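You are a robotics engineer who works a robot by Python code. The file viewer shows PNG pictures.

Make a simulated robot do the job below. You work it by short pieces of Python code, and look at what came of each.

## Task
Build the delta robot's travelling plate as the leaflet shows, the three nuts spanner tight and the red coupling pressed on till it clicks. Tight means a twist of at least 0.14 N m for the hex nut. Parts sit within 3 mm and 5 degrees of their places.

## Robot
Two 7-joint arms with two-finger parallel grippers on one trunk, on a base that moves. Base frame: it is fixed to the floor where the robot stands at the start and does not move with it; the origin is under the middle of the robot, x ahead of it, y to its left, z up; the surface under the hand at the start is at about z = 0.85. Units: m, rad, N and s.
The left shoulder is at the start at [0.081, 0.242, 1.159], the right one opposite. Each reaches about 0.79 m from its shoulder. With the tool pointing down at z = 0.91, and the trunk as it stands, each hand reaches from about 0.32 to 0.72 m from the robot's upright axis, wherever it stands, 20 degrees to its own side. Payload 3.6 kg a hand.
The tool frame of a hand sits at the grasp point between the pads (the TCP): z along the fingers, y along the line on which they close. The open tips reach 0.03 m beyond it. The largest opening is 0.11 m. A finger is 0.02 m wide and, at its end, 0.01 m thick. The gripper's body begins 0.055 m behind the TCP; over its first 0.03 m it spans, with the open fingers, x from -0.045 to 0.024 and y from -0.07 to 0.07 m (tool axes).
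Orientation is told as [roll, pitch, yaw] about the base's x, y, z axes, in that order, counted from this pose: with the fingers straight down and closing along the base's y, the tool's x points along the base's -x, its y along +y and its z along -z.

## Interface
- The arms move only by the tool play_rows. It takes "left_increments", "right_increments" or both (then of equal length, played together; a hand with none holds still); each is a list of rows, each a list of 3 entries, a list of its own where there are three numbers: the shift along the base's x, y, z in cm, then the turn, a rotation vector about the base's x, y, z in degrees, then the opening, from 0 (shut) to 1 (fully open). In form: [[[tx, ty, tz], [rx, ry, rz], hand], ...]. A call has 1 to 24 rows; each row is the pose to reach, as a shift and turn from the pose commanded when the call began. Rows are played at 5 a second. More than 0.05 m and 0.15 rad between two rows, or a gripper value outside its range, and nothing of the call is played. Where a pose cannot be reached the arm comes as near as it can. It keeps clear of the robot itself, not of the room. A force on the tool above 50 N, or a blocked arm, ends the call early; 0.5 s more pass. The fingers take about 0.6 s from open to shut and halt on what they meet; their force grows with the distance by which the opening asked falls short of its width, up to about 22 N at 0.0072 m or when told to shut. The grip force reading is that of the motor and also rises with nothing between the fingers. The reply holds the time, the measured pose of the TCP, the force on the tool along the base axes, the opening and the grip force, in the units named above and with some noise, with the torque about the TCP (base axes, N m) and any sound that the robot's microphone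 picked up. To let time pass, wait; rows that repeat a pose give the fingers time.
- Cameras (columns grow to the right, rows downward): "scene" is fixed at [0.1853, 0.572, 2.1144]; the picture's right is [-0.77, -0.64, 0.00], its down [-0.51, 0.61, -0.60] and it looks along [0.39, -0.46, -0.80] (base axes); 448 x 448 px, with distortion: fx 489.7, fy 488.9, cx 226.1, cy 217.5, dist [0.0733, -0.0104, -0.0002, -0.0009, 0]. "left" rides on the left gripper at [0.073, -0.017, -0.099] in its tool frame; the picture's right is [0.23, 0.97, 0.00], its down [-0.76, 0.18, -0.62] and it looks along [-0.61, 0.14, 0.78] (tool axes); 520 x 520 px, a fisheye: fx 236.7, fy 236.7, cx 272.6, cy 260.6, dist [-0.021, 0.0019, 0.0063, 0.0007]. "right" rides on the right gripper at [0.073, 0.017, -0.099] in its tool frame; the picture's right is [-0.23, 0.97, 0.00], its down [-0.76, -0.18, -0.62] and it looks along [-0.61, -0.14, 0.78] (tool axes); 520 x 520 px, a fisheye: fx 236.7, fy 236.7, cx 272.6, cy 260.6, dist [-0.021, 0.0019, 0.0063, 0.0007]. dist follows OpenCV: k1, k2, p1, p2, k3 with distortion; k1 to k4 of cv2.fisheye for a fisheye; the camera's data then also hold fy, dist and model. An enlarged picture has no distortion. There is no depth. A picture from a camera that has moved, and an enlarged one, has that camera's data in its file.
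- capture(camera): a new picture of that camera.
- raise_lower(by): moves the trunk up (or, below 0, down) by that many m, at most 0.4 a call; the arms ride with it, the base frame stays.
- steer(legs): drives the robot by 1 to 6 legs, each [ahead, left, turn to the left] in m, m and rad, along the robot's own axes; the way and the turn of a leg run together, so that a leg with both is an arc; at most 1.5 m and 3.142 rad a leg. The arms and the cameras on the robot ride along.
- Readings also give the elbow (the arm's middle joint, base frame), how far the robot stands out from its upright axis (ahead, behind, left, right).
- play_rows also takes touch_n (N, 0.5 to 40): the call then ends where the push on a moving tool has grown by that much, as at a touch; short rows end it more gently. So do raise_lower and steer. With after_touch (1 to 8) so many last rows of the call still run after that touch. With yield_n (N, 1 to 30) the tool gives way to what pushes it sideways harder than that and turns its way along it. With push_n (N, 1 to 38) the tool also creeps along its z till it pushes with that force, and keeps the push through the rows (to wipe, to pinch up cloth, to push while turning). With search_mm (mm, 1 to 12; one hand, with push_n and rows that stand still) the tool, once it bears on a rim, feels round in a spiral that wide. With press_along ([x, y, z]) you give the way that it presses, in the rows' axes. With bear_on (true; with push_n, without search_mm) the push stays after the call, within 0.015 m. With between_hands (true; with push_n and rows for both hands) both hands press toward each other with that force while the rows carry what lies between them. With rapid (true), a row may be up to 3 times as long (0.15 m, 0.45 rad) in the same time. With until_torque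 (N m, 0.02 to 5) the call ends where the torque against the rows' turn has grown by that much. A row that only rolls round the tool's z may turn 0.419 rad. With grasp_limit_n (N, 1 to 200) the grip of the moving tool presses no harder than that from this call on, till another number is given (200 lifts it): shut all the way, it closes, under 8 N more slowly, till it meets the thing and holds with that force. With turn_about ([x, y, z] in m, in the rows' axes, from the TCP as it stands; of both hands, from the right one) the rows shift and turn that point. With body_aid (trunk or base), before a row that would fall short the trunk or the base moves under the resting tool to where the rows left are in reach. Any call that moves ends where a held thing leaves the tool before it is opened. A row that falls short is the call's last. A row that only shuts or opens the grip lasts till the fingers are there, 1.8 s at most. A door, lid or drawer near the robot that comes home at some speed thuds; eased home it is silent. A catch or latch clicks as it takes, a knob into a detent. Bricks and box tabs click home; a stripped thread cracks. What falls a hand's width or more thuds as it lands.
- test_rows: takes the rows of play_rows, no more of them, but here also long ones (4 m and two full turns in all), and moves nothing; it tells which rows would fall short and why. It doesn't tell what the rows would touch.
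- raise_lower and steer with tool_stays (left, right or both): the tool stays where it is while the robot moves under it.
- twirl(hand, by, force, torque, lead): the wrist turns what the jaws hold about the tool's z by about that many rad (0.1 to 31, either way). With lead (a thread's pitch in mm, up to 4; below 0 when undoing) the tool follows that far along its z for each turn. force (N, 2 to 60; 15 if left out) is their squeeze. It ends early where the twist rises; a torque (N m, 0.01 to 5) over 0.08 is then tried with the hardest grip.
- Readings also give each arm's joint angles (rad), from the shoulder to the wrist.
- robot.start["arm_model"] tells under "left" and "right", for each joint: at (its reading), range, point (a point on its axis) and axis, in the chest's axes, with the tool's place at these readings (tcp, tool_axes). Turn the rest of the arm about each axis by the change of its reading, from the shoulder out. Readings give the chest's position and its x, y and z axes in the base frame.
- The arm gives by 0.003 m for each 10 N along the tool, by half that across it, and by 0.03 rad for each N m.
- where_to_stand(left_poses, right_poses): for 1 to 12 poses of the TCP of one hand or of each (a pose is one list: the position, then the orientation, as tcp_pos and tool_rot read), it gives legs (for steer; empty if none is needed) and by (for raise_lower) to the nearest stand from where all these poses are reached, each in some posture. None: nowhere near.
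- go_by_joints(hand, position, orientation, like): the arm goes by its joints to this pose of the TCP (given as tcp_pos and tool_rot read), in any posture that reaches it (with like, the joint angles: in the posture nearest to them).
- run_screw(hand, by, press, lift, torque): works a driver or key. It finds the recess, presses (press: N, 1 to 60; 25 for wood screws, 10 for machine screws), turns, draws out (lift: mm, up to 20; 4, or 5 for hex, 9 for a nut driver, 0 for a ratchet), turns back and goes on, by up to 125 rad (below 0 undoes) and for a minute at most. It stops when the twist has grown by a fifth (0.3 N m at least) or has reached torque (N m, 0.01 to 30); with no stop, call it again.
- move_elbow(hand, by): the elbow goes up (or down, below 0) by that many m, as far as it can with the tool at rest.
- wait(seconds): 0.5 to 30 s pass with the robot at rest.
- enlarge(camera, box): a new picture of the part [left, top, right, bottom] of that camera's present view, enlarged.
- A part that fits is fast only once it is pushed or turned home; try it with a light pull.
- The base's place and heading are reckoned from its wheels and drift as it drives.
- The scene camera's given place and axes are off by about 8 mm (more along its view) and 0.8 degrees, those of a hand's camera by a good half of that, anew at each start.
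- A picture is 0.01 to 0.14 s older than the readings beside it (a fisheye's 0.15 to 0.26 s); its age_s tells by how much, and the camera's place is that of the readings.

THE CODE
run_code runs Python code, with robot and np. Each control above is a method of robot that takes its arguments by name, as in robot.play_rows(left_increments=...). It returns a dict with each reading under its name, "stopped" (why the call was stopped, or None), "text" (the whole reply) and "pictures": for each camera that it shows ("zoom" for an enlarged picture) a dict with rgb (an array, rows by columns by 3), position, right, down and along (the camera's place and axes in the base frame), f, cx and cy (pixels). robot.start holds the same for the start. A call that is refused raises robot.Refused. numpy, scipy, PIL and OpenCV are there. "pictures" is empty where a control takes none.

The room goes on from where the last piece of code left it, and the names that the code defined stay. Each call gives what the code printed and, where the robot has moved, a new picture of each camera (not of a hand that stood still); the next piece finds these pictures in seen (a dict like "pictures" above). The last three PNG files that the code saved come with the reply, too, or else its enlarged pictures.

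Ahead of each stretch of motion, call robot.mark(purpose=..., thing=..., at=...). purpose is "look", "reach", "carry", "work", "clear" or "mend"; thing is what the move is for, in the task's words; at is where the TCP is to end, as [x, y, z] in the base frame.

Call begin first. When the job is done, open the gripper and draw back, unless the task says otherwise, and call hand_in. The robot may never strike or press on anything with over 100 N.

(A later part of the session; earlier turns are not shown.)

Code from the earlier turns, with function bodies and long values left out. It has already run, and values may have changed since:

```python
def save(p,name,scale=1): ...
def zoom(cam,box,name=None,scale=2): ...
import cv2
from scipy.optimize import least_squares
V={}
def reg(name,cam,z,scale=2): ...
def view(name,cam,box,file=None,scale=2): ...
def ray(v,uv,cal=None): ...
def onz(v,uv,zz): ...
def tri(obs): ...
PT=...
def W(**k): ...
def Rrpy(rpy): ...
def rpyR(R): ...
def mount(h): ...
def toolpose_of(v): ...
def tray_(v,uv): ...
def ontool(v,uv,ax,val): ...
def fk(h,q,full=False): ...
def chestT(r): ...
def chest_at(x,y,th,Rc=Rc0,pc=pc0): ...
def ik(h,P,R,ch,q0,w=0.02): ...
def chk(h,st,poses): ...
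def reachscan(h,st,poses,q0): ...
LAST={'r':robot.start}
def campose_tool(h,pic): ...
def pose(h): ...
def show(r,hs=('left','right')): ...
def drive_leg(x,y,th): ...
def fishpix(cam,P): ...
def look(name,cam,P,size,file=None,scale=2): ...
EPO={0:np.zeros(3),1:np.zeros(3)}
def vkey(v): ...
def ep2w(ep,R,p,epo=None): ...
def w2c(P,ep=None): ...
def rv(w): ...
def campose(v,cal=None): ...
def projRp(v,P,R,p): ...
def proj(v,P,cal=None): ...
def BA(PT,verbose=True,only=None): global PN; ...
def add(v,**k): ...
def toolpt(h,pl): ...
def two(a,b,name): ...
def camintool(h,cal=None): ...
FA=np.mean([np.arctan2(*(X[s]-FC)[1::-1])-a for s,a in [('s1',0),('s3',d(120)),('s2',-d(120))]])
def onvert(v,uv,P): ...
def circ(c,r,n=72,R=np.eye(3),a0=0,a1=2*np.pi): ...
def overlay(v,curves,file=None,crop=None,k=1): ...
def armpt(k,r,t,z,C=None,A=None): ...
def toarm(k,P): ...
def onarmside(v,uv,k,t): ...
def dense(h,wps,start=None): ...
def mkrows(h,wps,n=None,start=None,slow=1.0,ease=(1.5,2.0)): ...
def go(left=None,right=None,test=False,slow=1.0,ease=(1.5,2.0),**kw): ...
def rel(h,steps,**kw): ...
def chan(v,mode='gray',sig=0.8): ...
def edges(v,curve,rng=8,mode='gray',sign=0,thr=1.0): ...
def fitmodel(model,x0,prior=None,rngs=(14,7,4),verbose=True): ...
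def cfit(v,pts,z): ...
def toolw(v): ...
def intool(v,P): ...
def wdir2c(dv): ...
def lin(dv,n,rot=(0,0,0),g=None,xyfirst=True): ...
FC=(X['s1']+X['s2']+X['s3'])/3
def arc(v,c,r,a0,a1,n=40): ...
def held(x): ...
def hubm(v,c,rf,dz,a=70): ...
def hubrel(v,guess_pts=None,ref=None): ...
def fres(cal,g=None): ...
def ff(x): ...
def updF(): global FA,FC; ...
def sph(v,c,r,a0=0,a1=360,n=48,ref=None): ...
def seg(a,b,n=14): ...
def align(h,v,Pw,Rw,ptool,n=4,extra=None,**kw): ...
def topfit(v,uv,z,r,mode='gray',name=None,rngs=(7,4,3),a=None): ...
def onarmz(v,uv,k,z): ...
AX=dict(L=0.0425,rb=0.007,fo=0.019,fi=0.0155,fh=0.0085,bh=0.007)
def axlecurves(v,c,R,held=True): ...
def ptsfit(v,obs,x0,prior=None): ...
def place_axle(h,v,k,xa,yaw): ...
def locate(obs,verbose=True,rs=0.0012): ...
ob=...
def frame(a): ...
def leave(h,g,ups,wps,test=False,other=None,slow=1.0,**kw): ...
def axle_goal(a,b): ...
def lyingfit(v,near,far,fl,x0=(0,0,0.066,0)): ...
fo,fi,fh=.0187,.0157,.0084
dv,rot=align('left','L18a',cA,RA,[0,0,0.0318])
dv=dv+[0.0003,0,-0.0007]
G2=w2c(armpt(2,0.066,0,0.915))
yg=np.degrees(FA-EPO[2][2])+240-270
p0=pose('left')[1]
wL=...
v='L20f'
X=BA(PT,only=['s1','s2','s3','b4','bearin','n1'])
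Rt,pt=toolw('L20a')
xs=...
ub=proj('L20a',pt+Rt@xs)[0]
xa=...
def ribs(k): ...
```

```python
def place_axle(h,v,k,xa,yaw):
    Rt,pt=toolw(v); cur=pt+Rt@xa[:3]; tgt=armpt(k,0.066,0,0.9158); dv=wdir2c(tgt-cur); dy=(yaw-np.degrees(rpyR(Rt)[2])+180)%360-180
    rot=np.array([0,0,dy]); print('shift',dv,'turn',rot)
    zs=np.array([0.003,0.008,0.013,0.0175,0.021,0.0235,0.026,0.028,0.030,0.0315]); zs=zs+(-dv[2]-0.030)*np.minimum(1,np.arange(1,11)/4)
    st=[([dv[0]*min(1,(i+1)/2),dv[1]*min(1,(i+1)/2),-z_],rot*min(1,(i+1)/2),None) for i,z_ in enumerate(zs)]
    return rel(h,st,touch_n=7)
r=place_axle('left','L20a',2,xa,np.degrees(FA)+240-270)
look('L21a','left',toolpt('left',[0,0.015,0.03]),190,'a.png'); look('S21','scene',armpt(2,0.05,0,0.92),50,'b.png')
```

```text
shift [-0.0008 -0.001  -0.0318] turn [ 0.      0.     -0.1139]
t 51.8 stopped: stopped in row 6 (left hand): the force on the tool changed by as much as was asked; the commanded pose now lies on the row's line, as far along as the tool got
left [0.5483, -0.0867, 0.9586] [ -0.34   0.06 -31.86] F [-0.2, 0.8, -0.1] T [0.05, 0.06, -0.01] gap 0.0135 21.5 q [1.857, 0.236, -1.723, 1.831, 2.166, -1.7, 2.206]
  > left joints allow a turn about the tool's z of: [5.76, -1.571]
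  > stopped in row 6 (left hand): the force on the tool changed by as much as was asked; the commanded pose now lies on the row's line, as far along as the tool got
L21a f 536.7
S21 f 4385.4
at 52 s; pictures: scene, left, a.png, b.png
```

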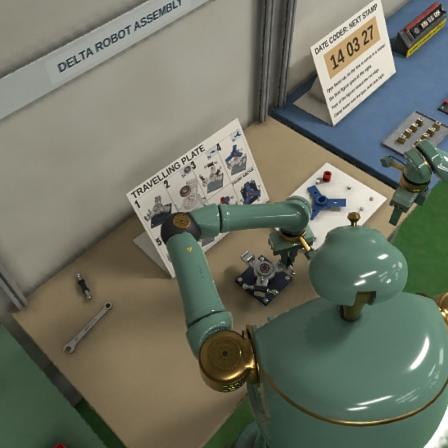

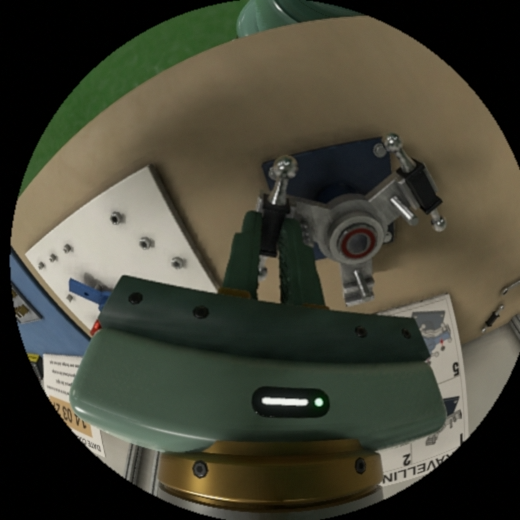

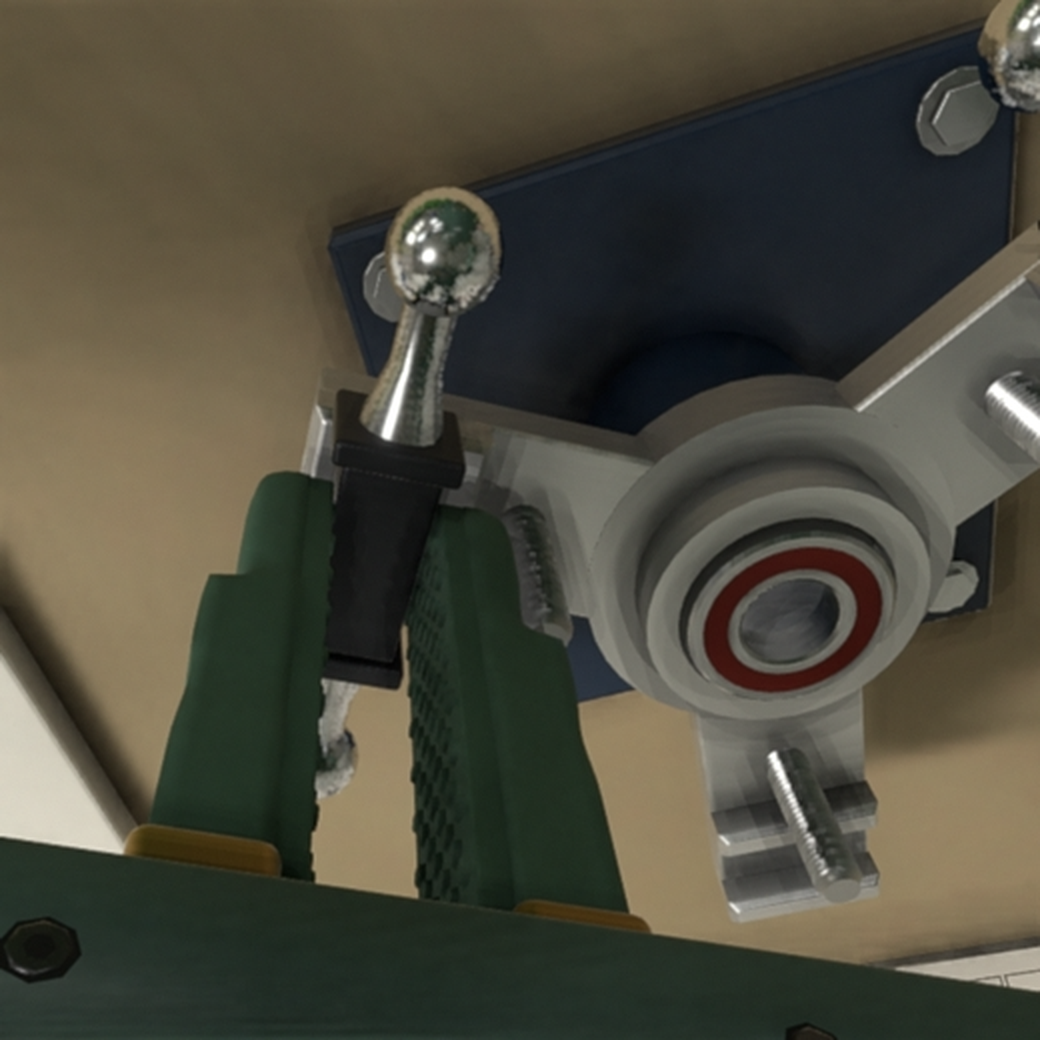

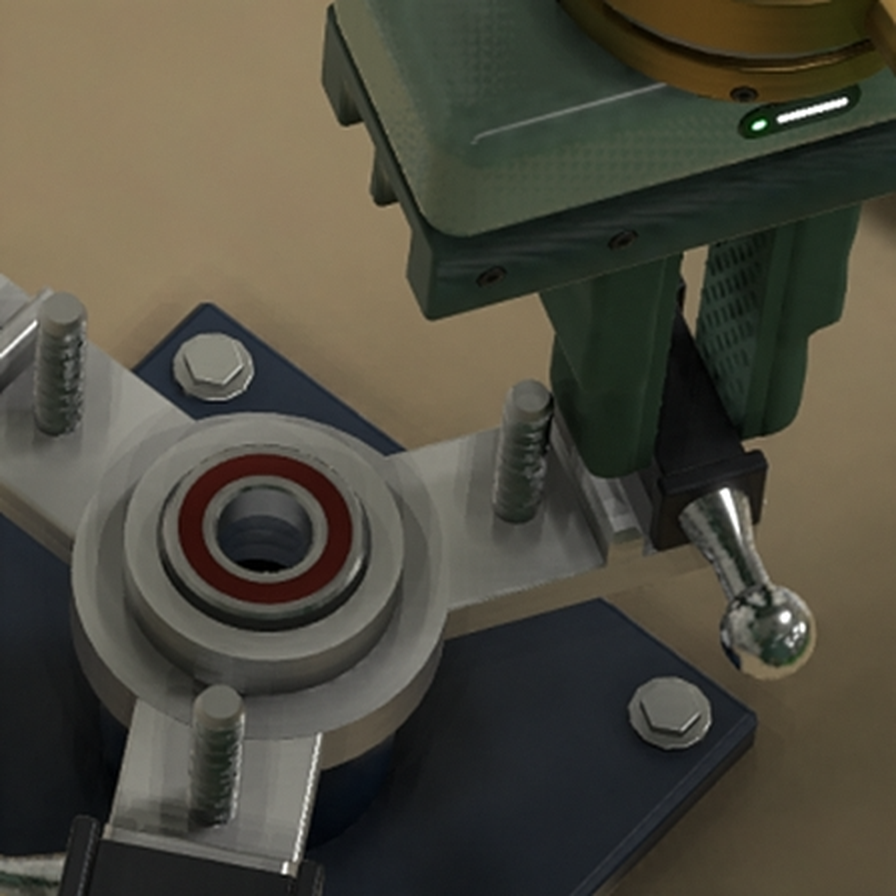

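```python
v='L21a'; look('L21f','left',w2c([FC[0],FC[1],0.925]),170); look('L21n','left',w2c(X['n2']),100,'c.png')
ob=[(v,X['s1'],topfit(v,(842,888),0.941,0.003,rngs=(4,3))),(v,X['bearin'],topfit(v,(792,620),0.9222,0.0138,'logred')),(v,X['b3'],(963,112))]
locate(ob); Rt,pt=toolw(v); print(toarm(2,pt+Rt@xa[:3]),np.degrees(rpyR(Rt)))
overlay('L21a',axlecurves('L21a',pt+Rt@xa[:3],Rt@rv(xa[3:]))+ribs(2)+ribs(1)+ribs(3),'a.png',crop=(280,160,900,940),k=2)
overlay('S21',axlecurves('S21',pt+Rt@xa[:3],Rt@rv(xa[3:]))+ribs(2)+[circ(X[s_],0.003) for s_ in ('s1','s2','s3')],'b.png',crop=(430,250,850,770),k=2)
```

```text
L21f f 527.1
L21n f 788.6
fit [ 0.6226 -0.0381  0.0029] n [36] med res 0.2
fit [ 0.5792 -0.0356  0.0136] n [36] med res 0.18
PN [-0.  -2.  -0.8] [ 0.01  0.01 -0.01] res [-0.3 -0.1  0.1  0.2  0.2 -0. ]
[ 0.0678 -0.0006  0.9256] [ -0.3246   0.1492 -33.2539]
at 52 s; pictures: c.png, a.png, b.png
```

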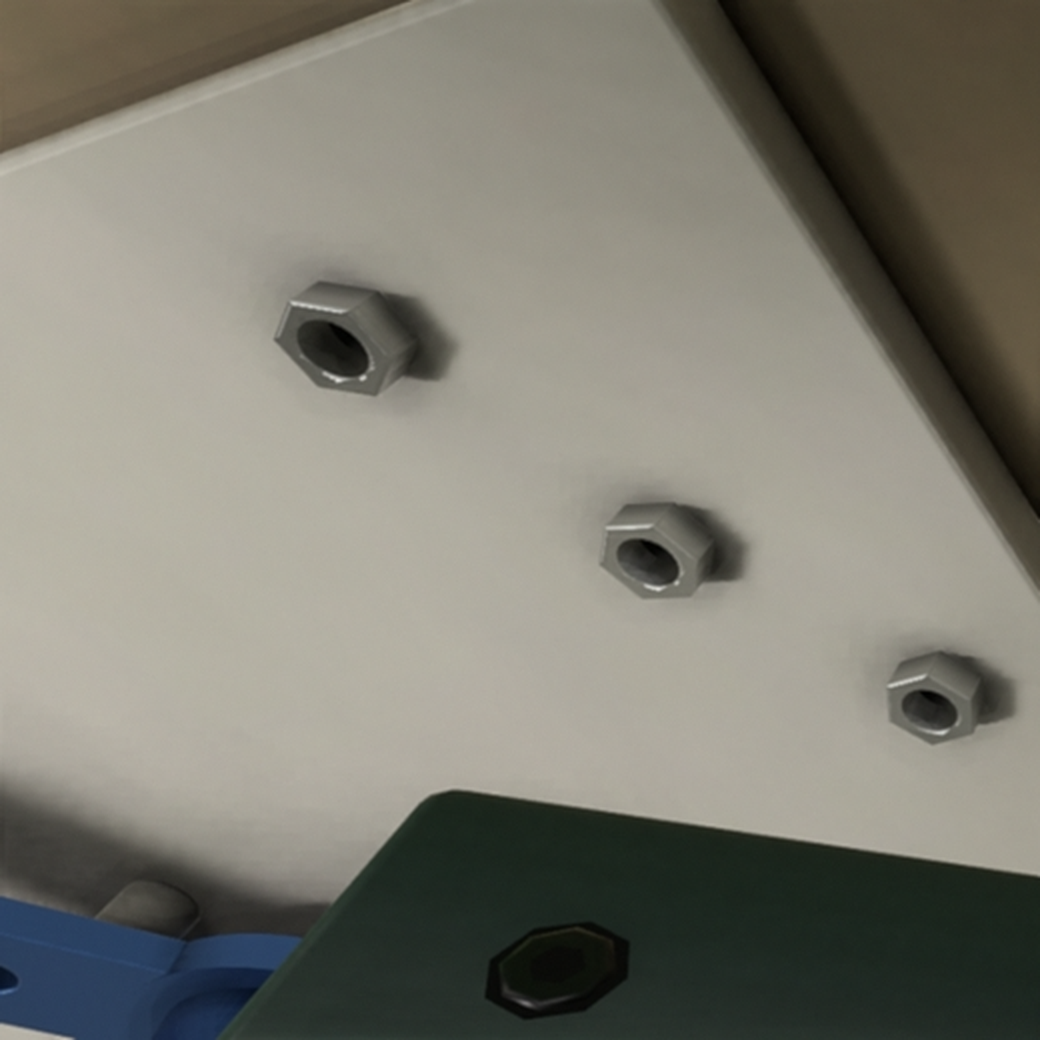

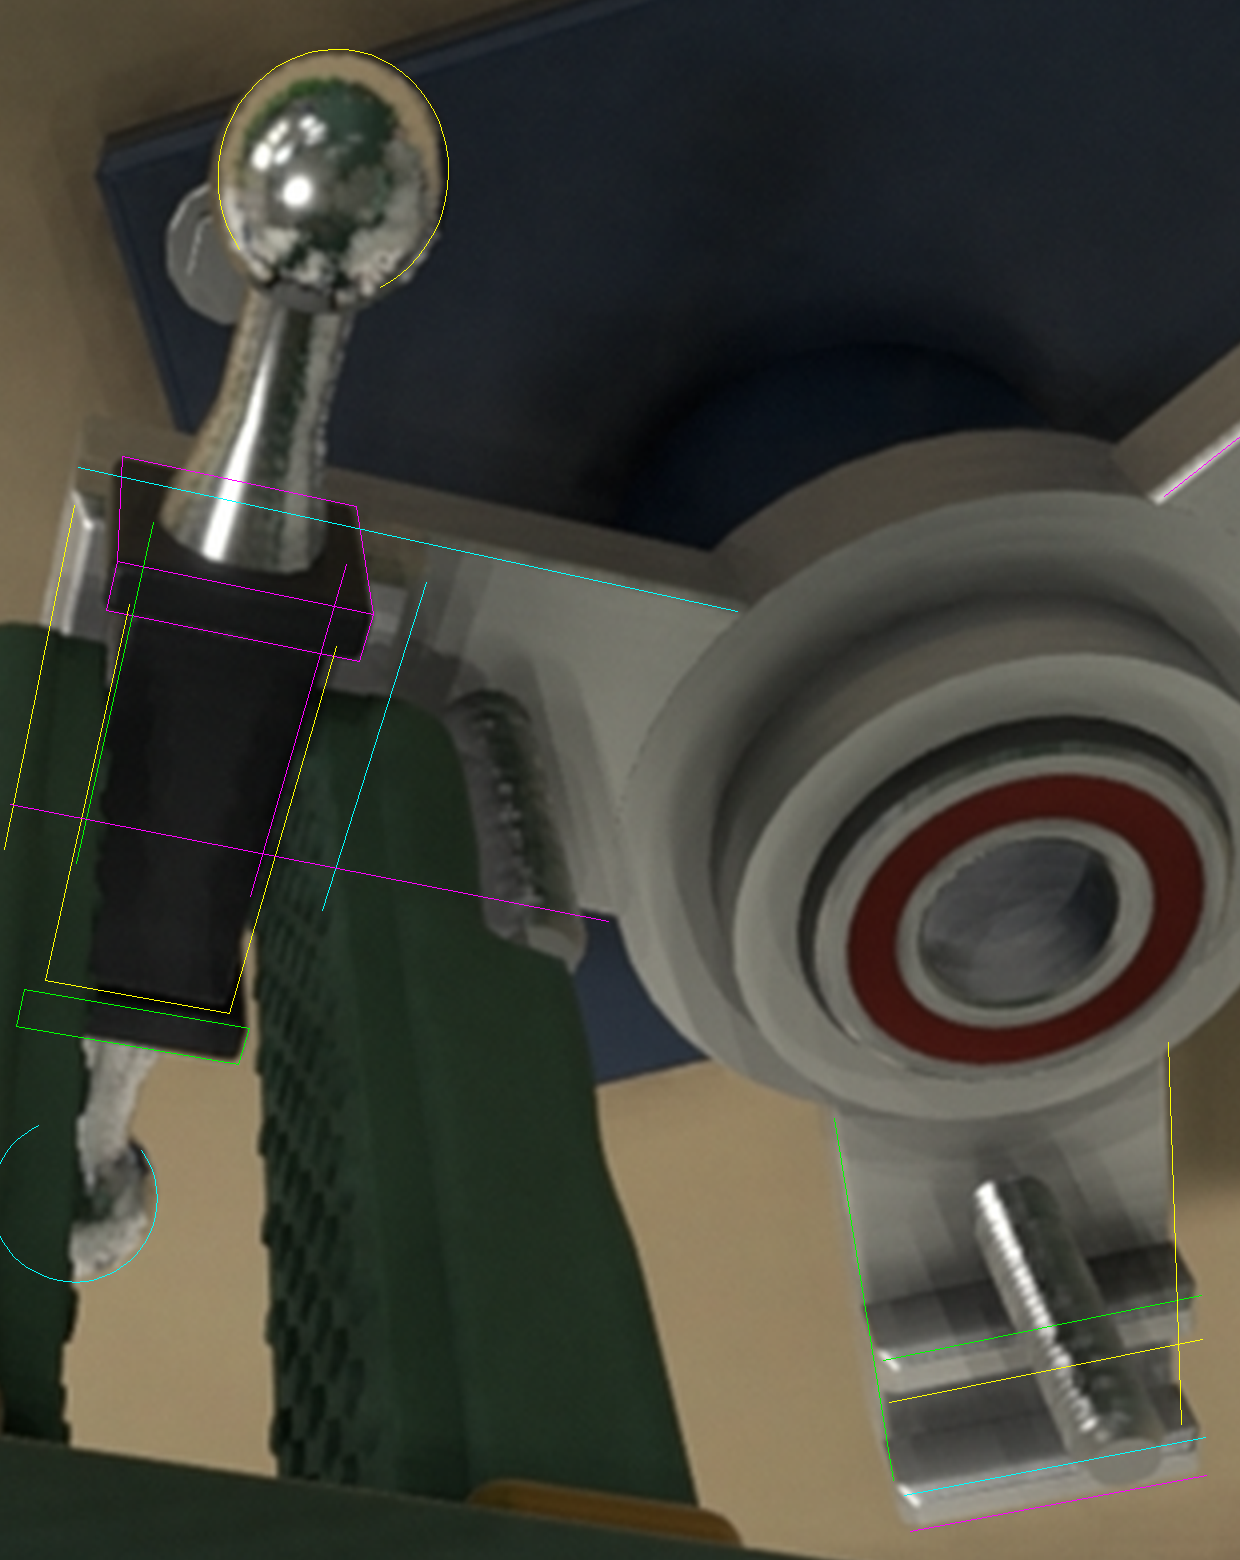

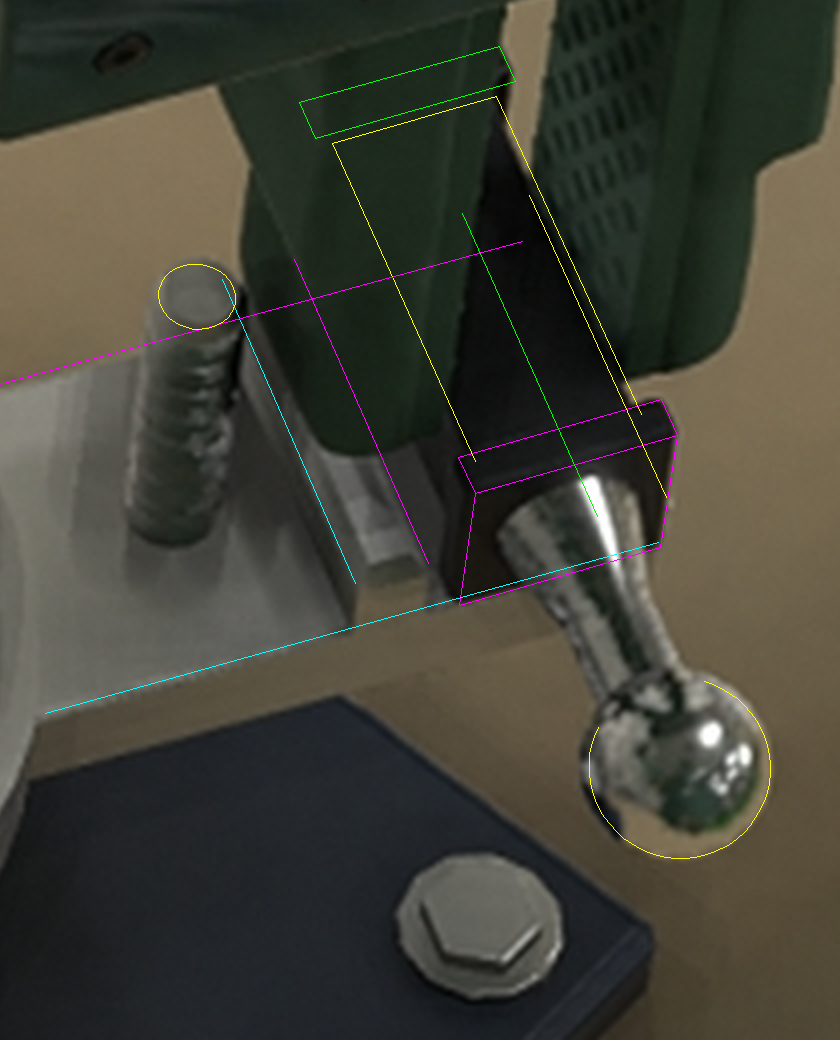

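```python
import time
def settle(s=0.6): time.sleep(s)
_look=look; SEQ={'n':0}
def fresh():
    SEQ['n']+=1; LAST['r']=dict(LAST['r']); LAST['r']['time_s']=round(LAST['r']['time_s']+0.01,2)
settle(); fresh()
v='L22a'; look(v,'left',toolpt('left',[0,0.015,0.03]),190); look('L22n','left',w2c(X['n2']),100); print(V[v]['p'],V['L21a']['p'],V[v]['z']['cx'],V['L21a']['z']['cx'],V[v]['z']['cy'],V['L21a']['z']['cy'],V['L22n']['z']['cx'],V['L21n']['z']['cx'],V['L22n']['z']['cy'],V['L21n']['z']['cy'])
def flow(v0,v1,uv,half=22):
    """carry a pixel of one enlargement over to another of nearly the same view"""
    a,b=V[v0],V[v1]; u0=(np.array(uv,float)+.5)/a['s']-.5; k=b['z']['f']/a['z']['f']
    M=np.array([[k,0,b['z']['cx']-k*a['z']['cx']],[0,k,b['z']['cy']-k*a['z']['cy']]]); A=cv2.warpAffine(cv2.cvtColor(a['z']['rgb'],cv2.COLOR_RGB2GRAY),M,a['z']['rgb'].shape[1::-1]); u1=M@np.r_[u0,1]
    p,st,_=cv2.calcOpticalFlowPyrLK(A,cv2.cvtColor(b['z']['rgb'],cv2.COLOR_RGB2GRAY),np.float32([[u1]]),None,winSize=(2*half+1,)*2,maxLevel=2)
    print('moved',np.round((p[0,0]-u1)*b['s'],1)); return tuple((p[0,0]+.5)*b['s']-.5)
ob2=[(v,P,flow('L21a',v,uv)) for _,P,uv in ob]+[('L22n',X[n],flow('L21n','L22n',uv)) for n,uv in [('n3',(333,348)),('n2',(648,562)),('n1',(929,710))]]
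locate(ob2); Rt,pt=toolw(v); print(toarm(2,pt+Rt@xa[:3]),np.degrees(rpyR(Rt)))
```

```text
L22a f 536.7
L22n f 788.6
[ 0.477  -0.0614  1.0575] [ 0.477  -0.0614  1.0575] 190.3 190.3 350.8 350.8 804.5 804.5 340.0 340.0
moved [0.1 0.1]
moved [-0. -0.]
moved [ 0. -0.]
moved [-0.1 -0. ]
moved [-0.1  0. ]
moved [-0.1  0.1]
PN [ 0.1 -2.  -1.1] [ 0.07  0.03 -0.04] res [ 0.1  0.6  0.2  0.6 -0.2 -0.2  0.3  0.9 -0.1 -0.7 -0.3 -1.3]
[ 0.0677 -0.0006  0.9252] [ -0.2836   0.1969 -33.2815]
at 52 s; pictures: 295_zoom.png, 297_zoom.png
```

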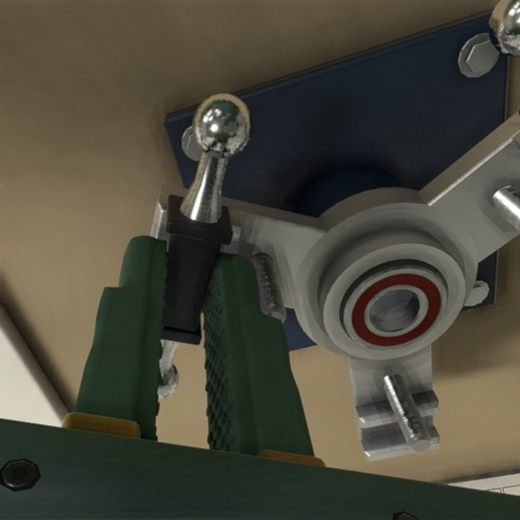

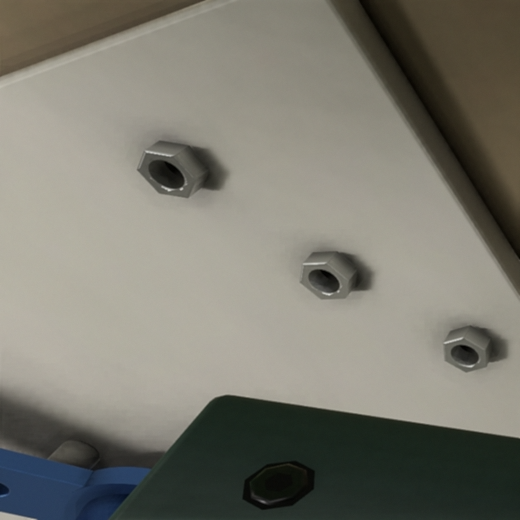

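```python
dv=wdir2c(armpt(2,-0.0017,0.0005,0)-armpt(2,0,0,0)); print(dv)
r=rel('left',[([dv[0],dv[1],-z_],(0,0,0),None) for z_ in (-0.0004,0.001,0.003,0.005,0.007,0.0085,0.010,0.011)],touch_n=8)
def relocate(v0obs,name,views):
    out=[]; m={}
    for old,(cam,P,size) in views.items(): m[old]=name+old[-1]; look(m[old],cam,P,size)
    ob=[(m[v],P,flow(v,m[v],uv)) for v,P,uv in v0obs]; locate(ob); return ob
look('L23a','left',toolpt('left',[0,0.015,0.03]),190,'a.png'); look('S23','scene',armpt(2,0.05,0,0.92),50,'b.png')
```

```text
[0.0013 0.0012 0.    ]
t 53.2 stopped: stopped in row 5 (left hand): the force on the tool changed by as much as was asked; the commanded pose now lies on the row's line, as far along as the tool got
left [0.5485, -0.0852, 0.9577] [ -0.23   0.4  -32.03] F [-2.6, 1.5, -0.4] T [0.03, 0.14, 0.01] gap 0.0135 22.0 q [1.855, 0.239, -1.724, 1.831, 2.168, -1.696, 2.199]
  > left joints allow a turn about the tool's z of: [5.76, -1.571]
  > stopped in row 5 (left hand): the force on the tool changed by as much as was asked; the commanded pose now lies on the row's line, as far along as the tool got
L23a f 536.7
S23 f 4385.4
at 53 s; pictures: scene, a.png, b.png
```

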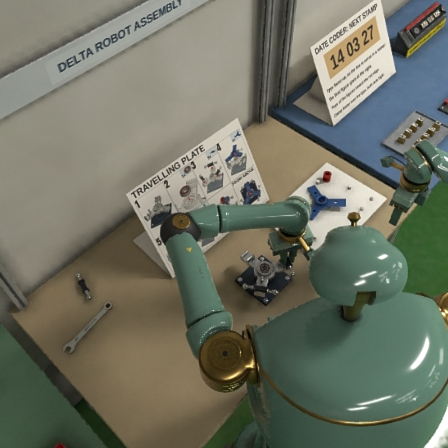

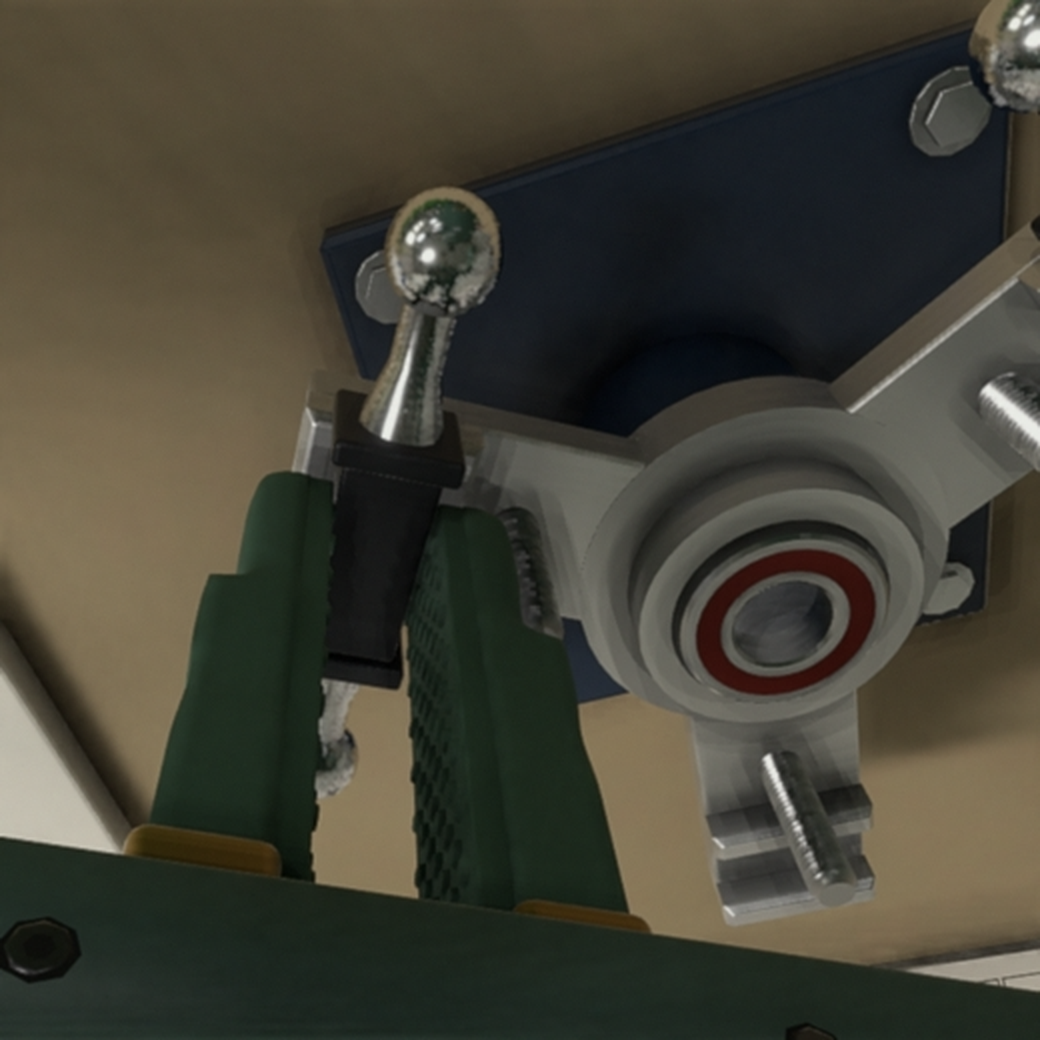

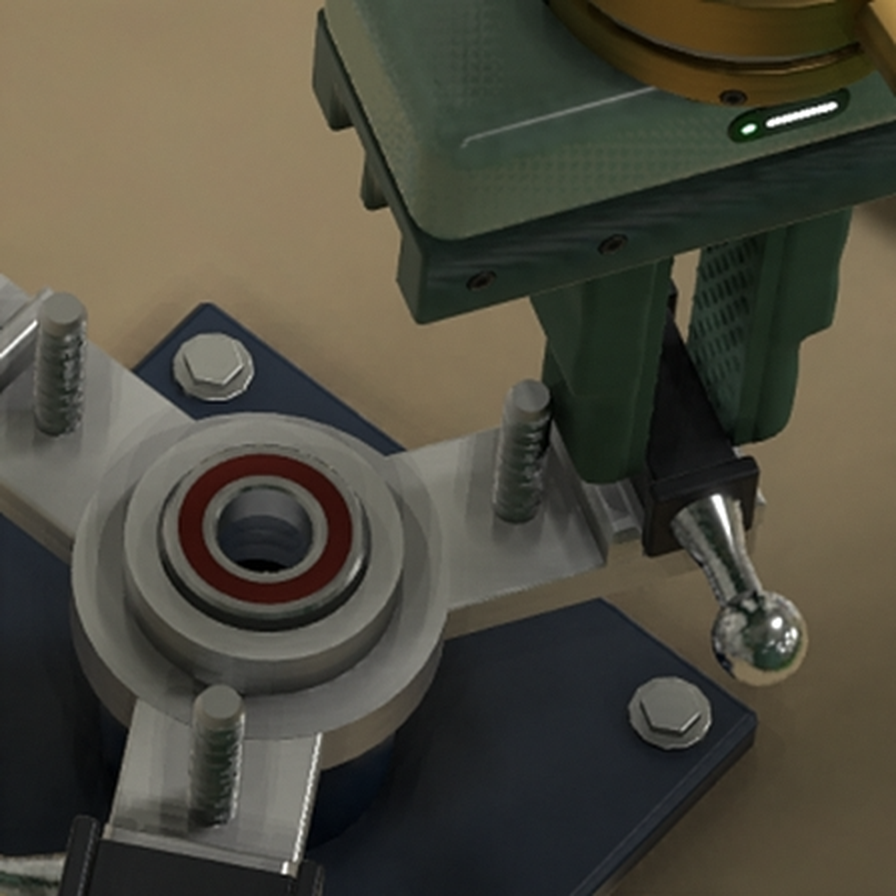

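```python
look('L23n','left',w2c(X['n2']),100)
ob3=[('L23'+v[-1],P,flow(v,'L23'+v[-1],uv)) for v,P,uv in ob2]; locate(ob3); v='L23a'; Rt,pt=toolw(v)
AX['L']=0.043; fo,fi,fh=.0189,.0158,.0085
xa=ptsfit('L20a',[([.043,0,0],ub),([fi,-fh,-fh],(470,549)),([fi,fh,-fh],(601,574)),([fo,fh,-fh],(606,550)),([-fo,fh,-fh],(535,786)),([fo,-fh,fh],(473,470)),([fo,fh,fh],(597,495))],[0,0,0.032,0,0,0],prior=lambda x:x[3:]/[0.005,0.005,0.005])
print(toarm(2,pt+Rt@xa[:3]),np.degrees(rpyR(Rt)))
cb=pt+Rt@(xa[:3]+rv(xa[3:])@[.043,0,0]); print(proj('S23',cb)); Pb=tri([('S23',(759,638)),('L23a',proj('L23a',cb)[0])]); print(toarm(2,Pb),toarm(2,cb))
print('seated axle 3',toarm(3,onz('S16',(292,651),0.916)),toarm(3,onz('S16',(635,719),0.916)))
```

```text
L23n f 778.2
moved [-5.1  4. ]
moved [-7.1  2.5]
moved [-7.5  0.9]
moved [-13.5   4.8]
moved [-11.2   5.1]
moved [-9.4  5.2]
PN [-0.7 -2.2 -1.4] [-0.02  0.03  0.  ] res [-0.2 -0.5  0.8  0.4  0.   0.3  0.1  1.3 -0.2 -0.4 -0.6 -1.3]
in tool [-0.96 -0.06 33.52] [ 0.3  -0.05 -0.11] res [ 0.3 -0.6 -1.5 -1.1 -1.   0.   0.   1.4  0.7 -0.4  1.6 -0.   0.1  0.7  1.  -0.2 -0.4]
[ 0.0664 -0.      0.9229] [ -0.1863   0.3349 -33.3036]
[[758.7434 643.4703]]
[ 0.0665 -0.0432  0.9247] [ 0.0664 -0.043   0.9231]
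seated axle 3 [ 0.0663 -0.0428  0.916 ] [0.0666 0.043  0.916 ]
at 53 s; pictures: 306_zoom.png
```

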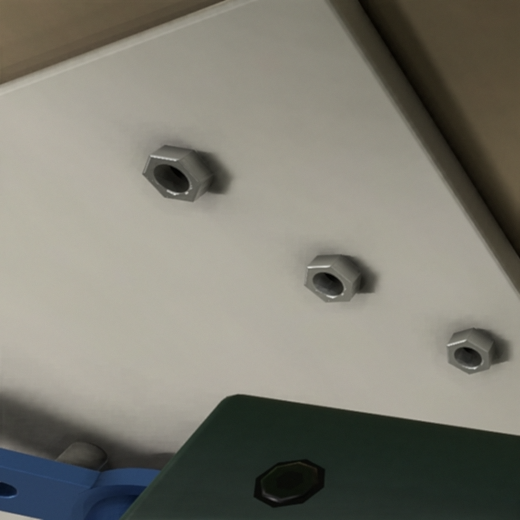

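```python
def armdir(k,r_,t_): return wdir2c(armpt(k,r_,t_,0)-armpt(k,0,0,0))
r=rel('left',[(armdir(2,-r_,-0.0005),(0,0,0),None) for r_ in (0.0003,0.0005,0.0007,0.0007,0.0007,0.0007,0.0007)],push_n=6)
look('L24a','left',toolpt('left',[0,0.015,0.03]),190,'a.png'); look('S24','scene',armpt(2,0.05,0,0.92),50,'b.png')
```

```text
t 54.9 stopped: None
left [0.5497, -0.0856, 0.9524] [ -0.4    0.17 -31.91] F [-3.0, 0.1, 3.7] T [0.01, 0.02, -0.03] gap 0.0135 22.2 q [1.84, 0.244, -1.733, 1.838, 2.138, -1.684, 2.199]
  > left joints allow a turn about the tool's z of: [5.76, -1.571]
L24a f 536.7
S24 f 4385.4
at 55 s; pictures: scene, left, a.png, b.png
```

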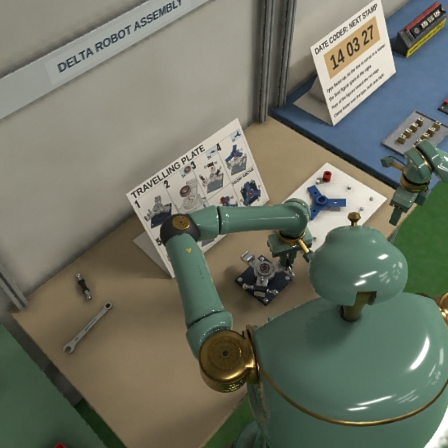

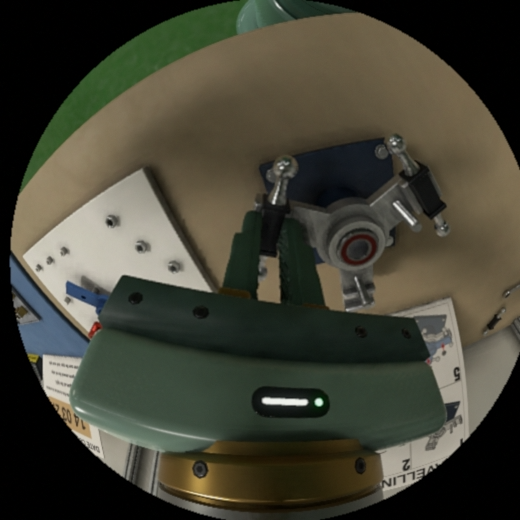

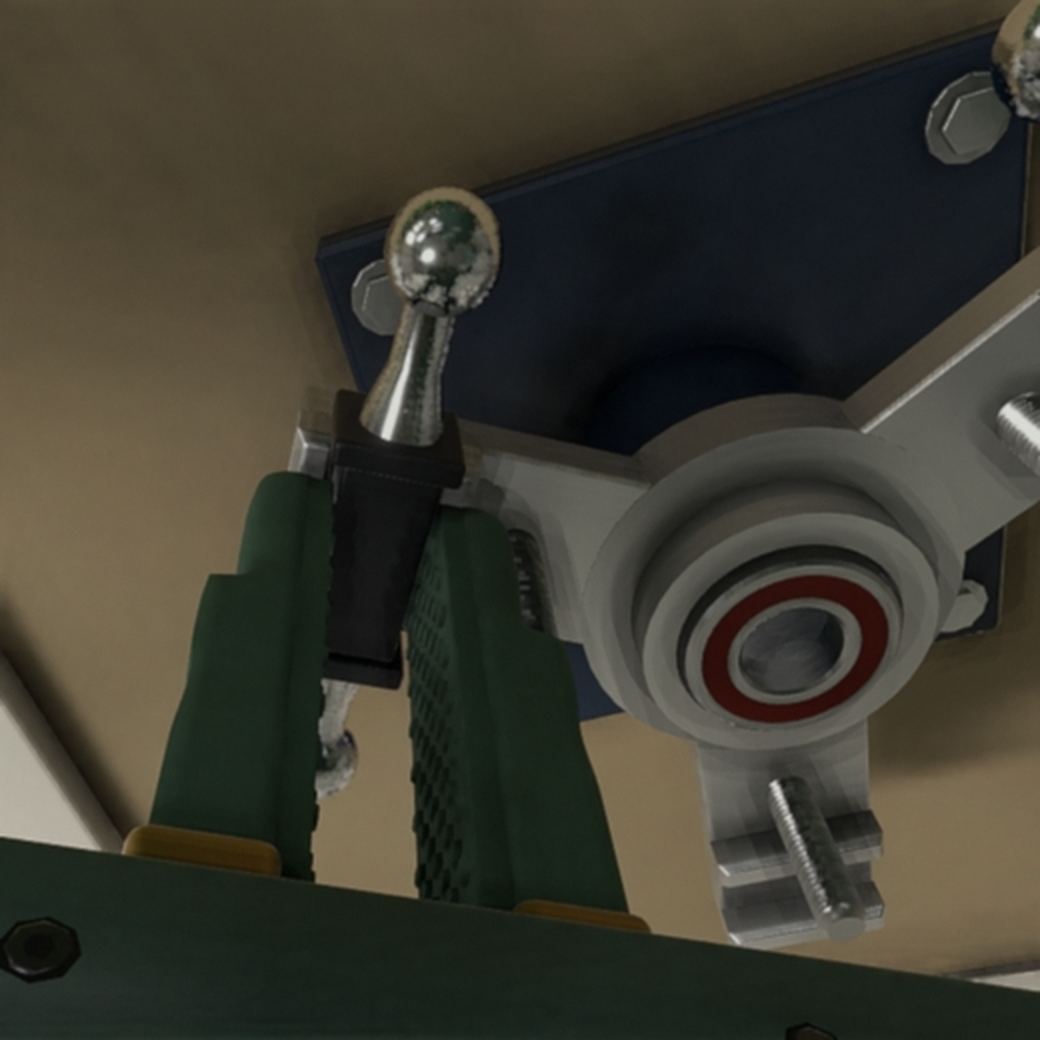

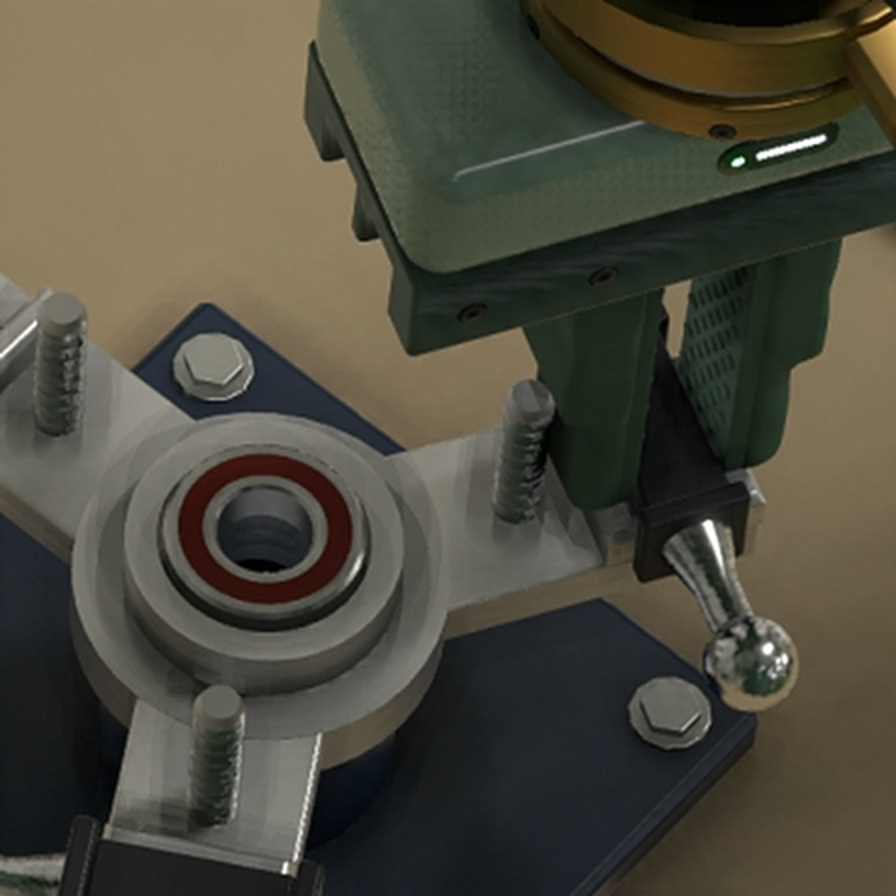

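```python
A1,y1=axle_goal('A1a','A1b'); p0=pose('left')[1]; print(A1,y1)
wL=[([p0[0]+0.002,p0[1]+0.003,1.005],[0,0,-32],0.165),([0.68,0.13,1.04],[0,0,-26],0.3),([0.87,0.30,1.01],[0,0,-19],0.3),([A1[0]-0.004,A1[1],0.955],[0,0,y1],0.3),([A1[0],A1[1],0.925],[0,0,y1],0.3)]
leave('left',0.165,[0.004,0.014,0.032],wL,test=True)
robot.mark(purpose='reach',thing='ball axle',at=[A1[0],A1[1],0.891])
r=leave('left',0.165,[0.004,0.014,0.032],wL)
look('L25a','left',[A1[0],A1[1],0.858],135)
r=robot.wait(seconds=0.5); show(r,('left',))
look('L25b','left',[A1[0],A1[1],0.858],135,'a.png'); flow('L25a','L25b',(520,520)); look('S25','scene',[FC[0],FC[1],0.92],80,'b.png')
```

```text
[0.9666 0.3262 0.8577] -17.374721852945243
23 every row is in reach
t 61.2 stopped: None
left [0.9684, 0.3262, 0.9233] [  0.46   0.   -17.36] F [-0.4, -0.5, -0.1] T [-0.01, 0.01, 0.01] gap 0.0327 0.0 q [1.724, 1.232, -1.719, 1.145, 2.145, -1.703, 0.789]
  > left joints allow a turn about the tool's z of: [3.84, -2.269]
L25a f 791.9
t 61.7 stopped: None
left [0.9683, 0.3259, 0.9236] [  0.46  -0.4  -17.42] F [0.0, -0.4, -0.1] T [-0.02, -0.05, 0.01] gap 0.0327 0.1 q [1.724, 1.234, -1.719, 1.148, 2.142, -1.7, 0.791]
L25b f 788.6
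moved [ 4.5 21.6]
S25 f 2744.2
at 62 s; pictures: scene, left, a.png, b.png
```

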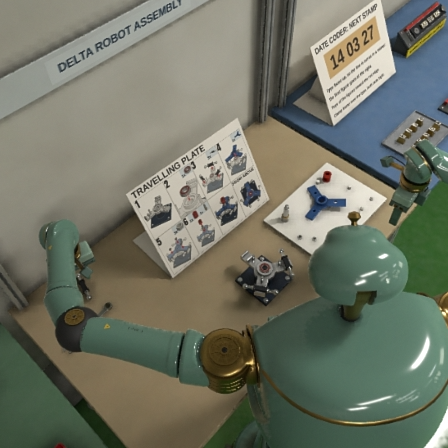

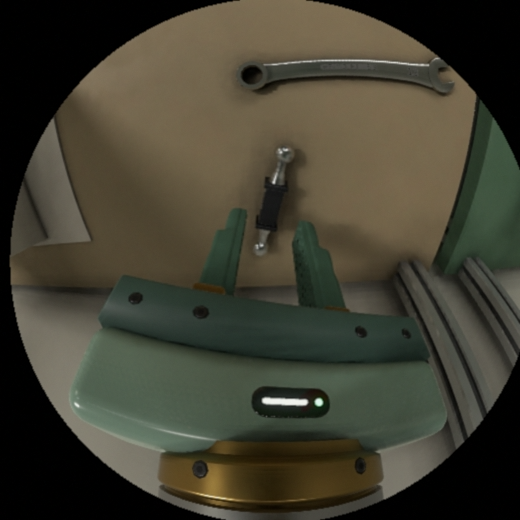

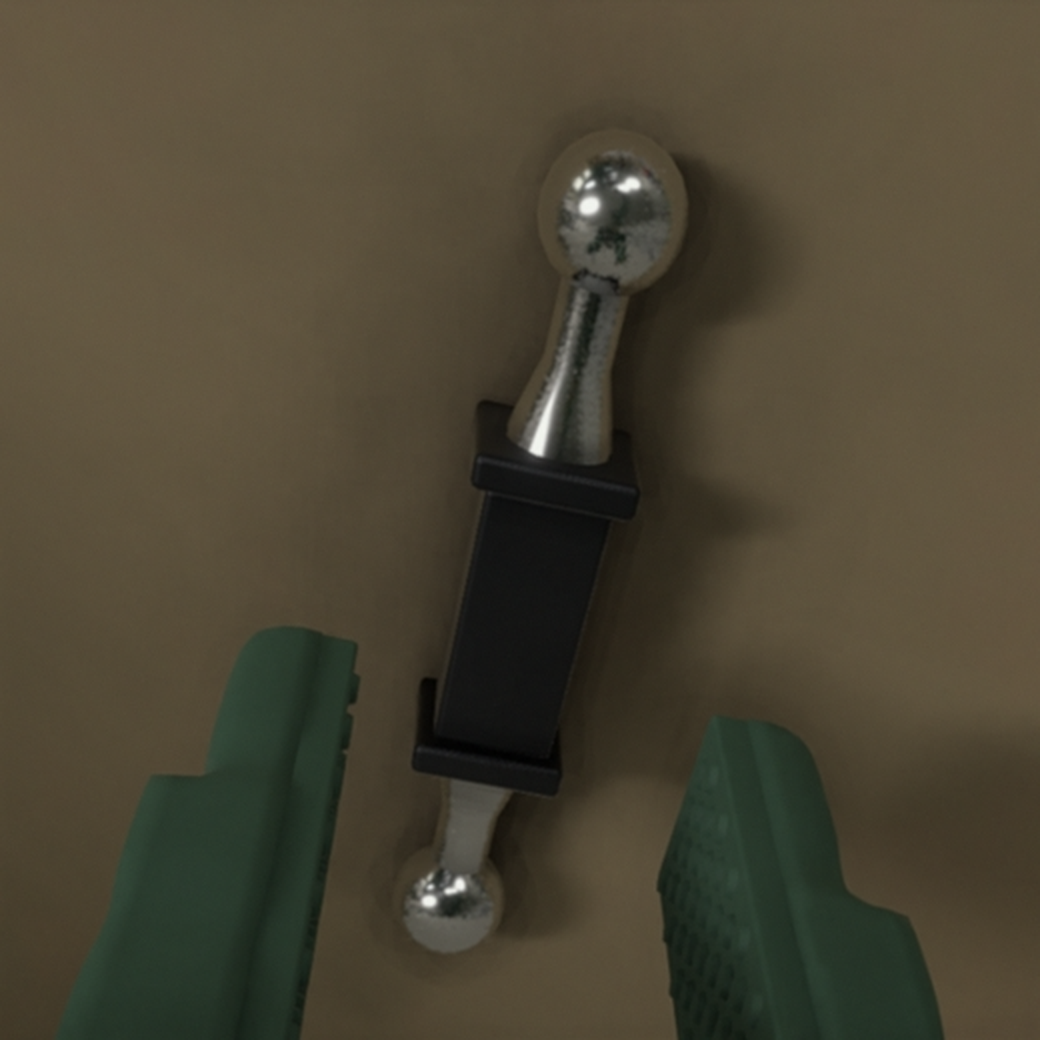

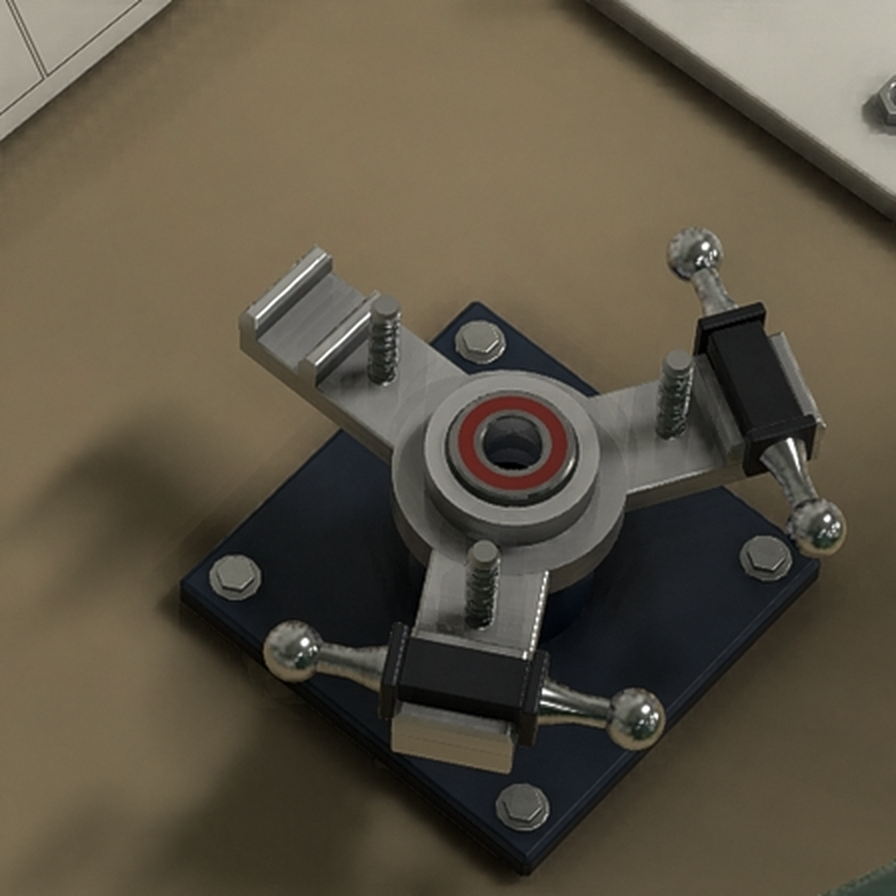

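```python
def lyingfit(v,near,far,fl,x0=(0,0,0.066,0)):
    Rt,pt=toolw(v); Q=[[.043,0,0],[-.043,0,0]]+[q for q,_ in fl]; U=np.array([near,far]+[u_ for _,u_ in fl],float); y0=rpyR(Rt)[2]
    def P(x): return pt+Rt@x[:3], Rrpy([0,0,y0+x[3]])
    def f(x):
        c,R=P(x); return (proj(v,c+np.array(Q)@R.T)-U).ravel()/1.5
    s=least_squares(f,x0,x_scale=.001,loss='soft_l1'); c,R=P(s.x); print('in tool',np.round(s.x[:3]*1000,1),np.degrees(s.x[3]),'world',c,'res',np.round(s.fun,1)); return c,R
cA,RA=lyingfit('L25b',(612,215),(451,899),[([fi,-fh,-fh],(471,486)),([fi,fh,-fh],(632,521)),([fo,fh,-fh],(640,490)),([-fo,-fh,-fh],(412,769)),([-fo,fh,-fh],(557,796))])
look('L25r','left',w2c([0.866,0.315,0.855]),56,'a.png'); look('L25o','left',w2c([0.853,0.457,0.855]),44,'b.png'); look('L25s','left',w2c([0.86,0.385,0.855]),110,'c.png')
dv,rot=align('left','L25b',cA,RA,[0,0,0.0325])
```

```text
in tool [ 0.6  0.2 65.4] 0.3947330004331601 world [0.9711 0.3117 0.8577] res [ 0.4 -3.4 -0.2  1.4  1.5  0.9 -1.  -0.2 -1.3  1.9  2.6 -0.4 -0.5 -1.1]
L25r f 875.2
L25o f 464.1
L25s f 266.4
shift [-0.0001  0.0008 -0.0329] turn [-0.3454  0.3784  0.3937]
at 62 s; pictures: a.png, b.png, c.png
```

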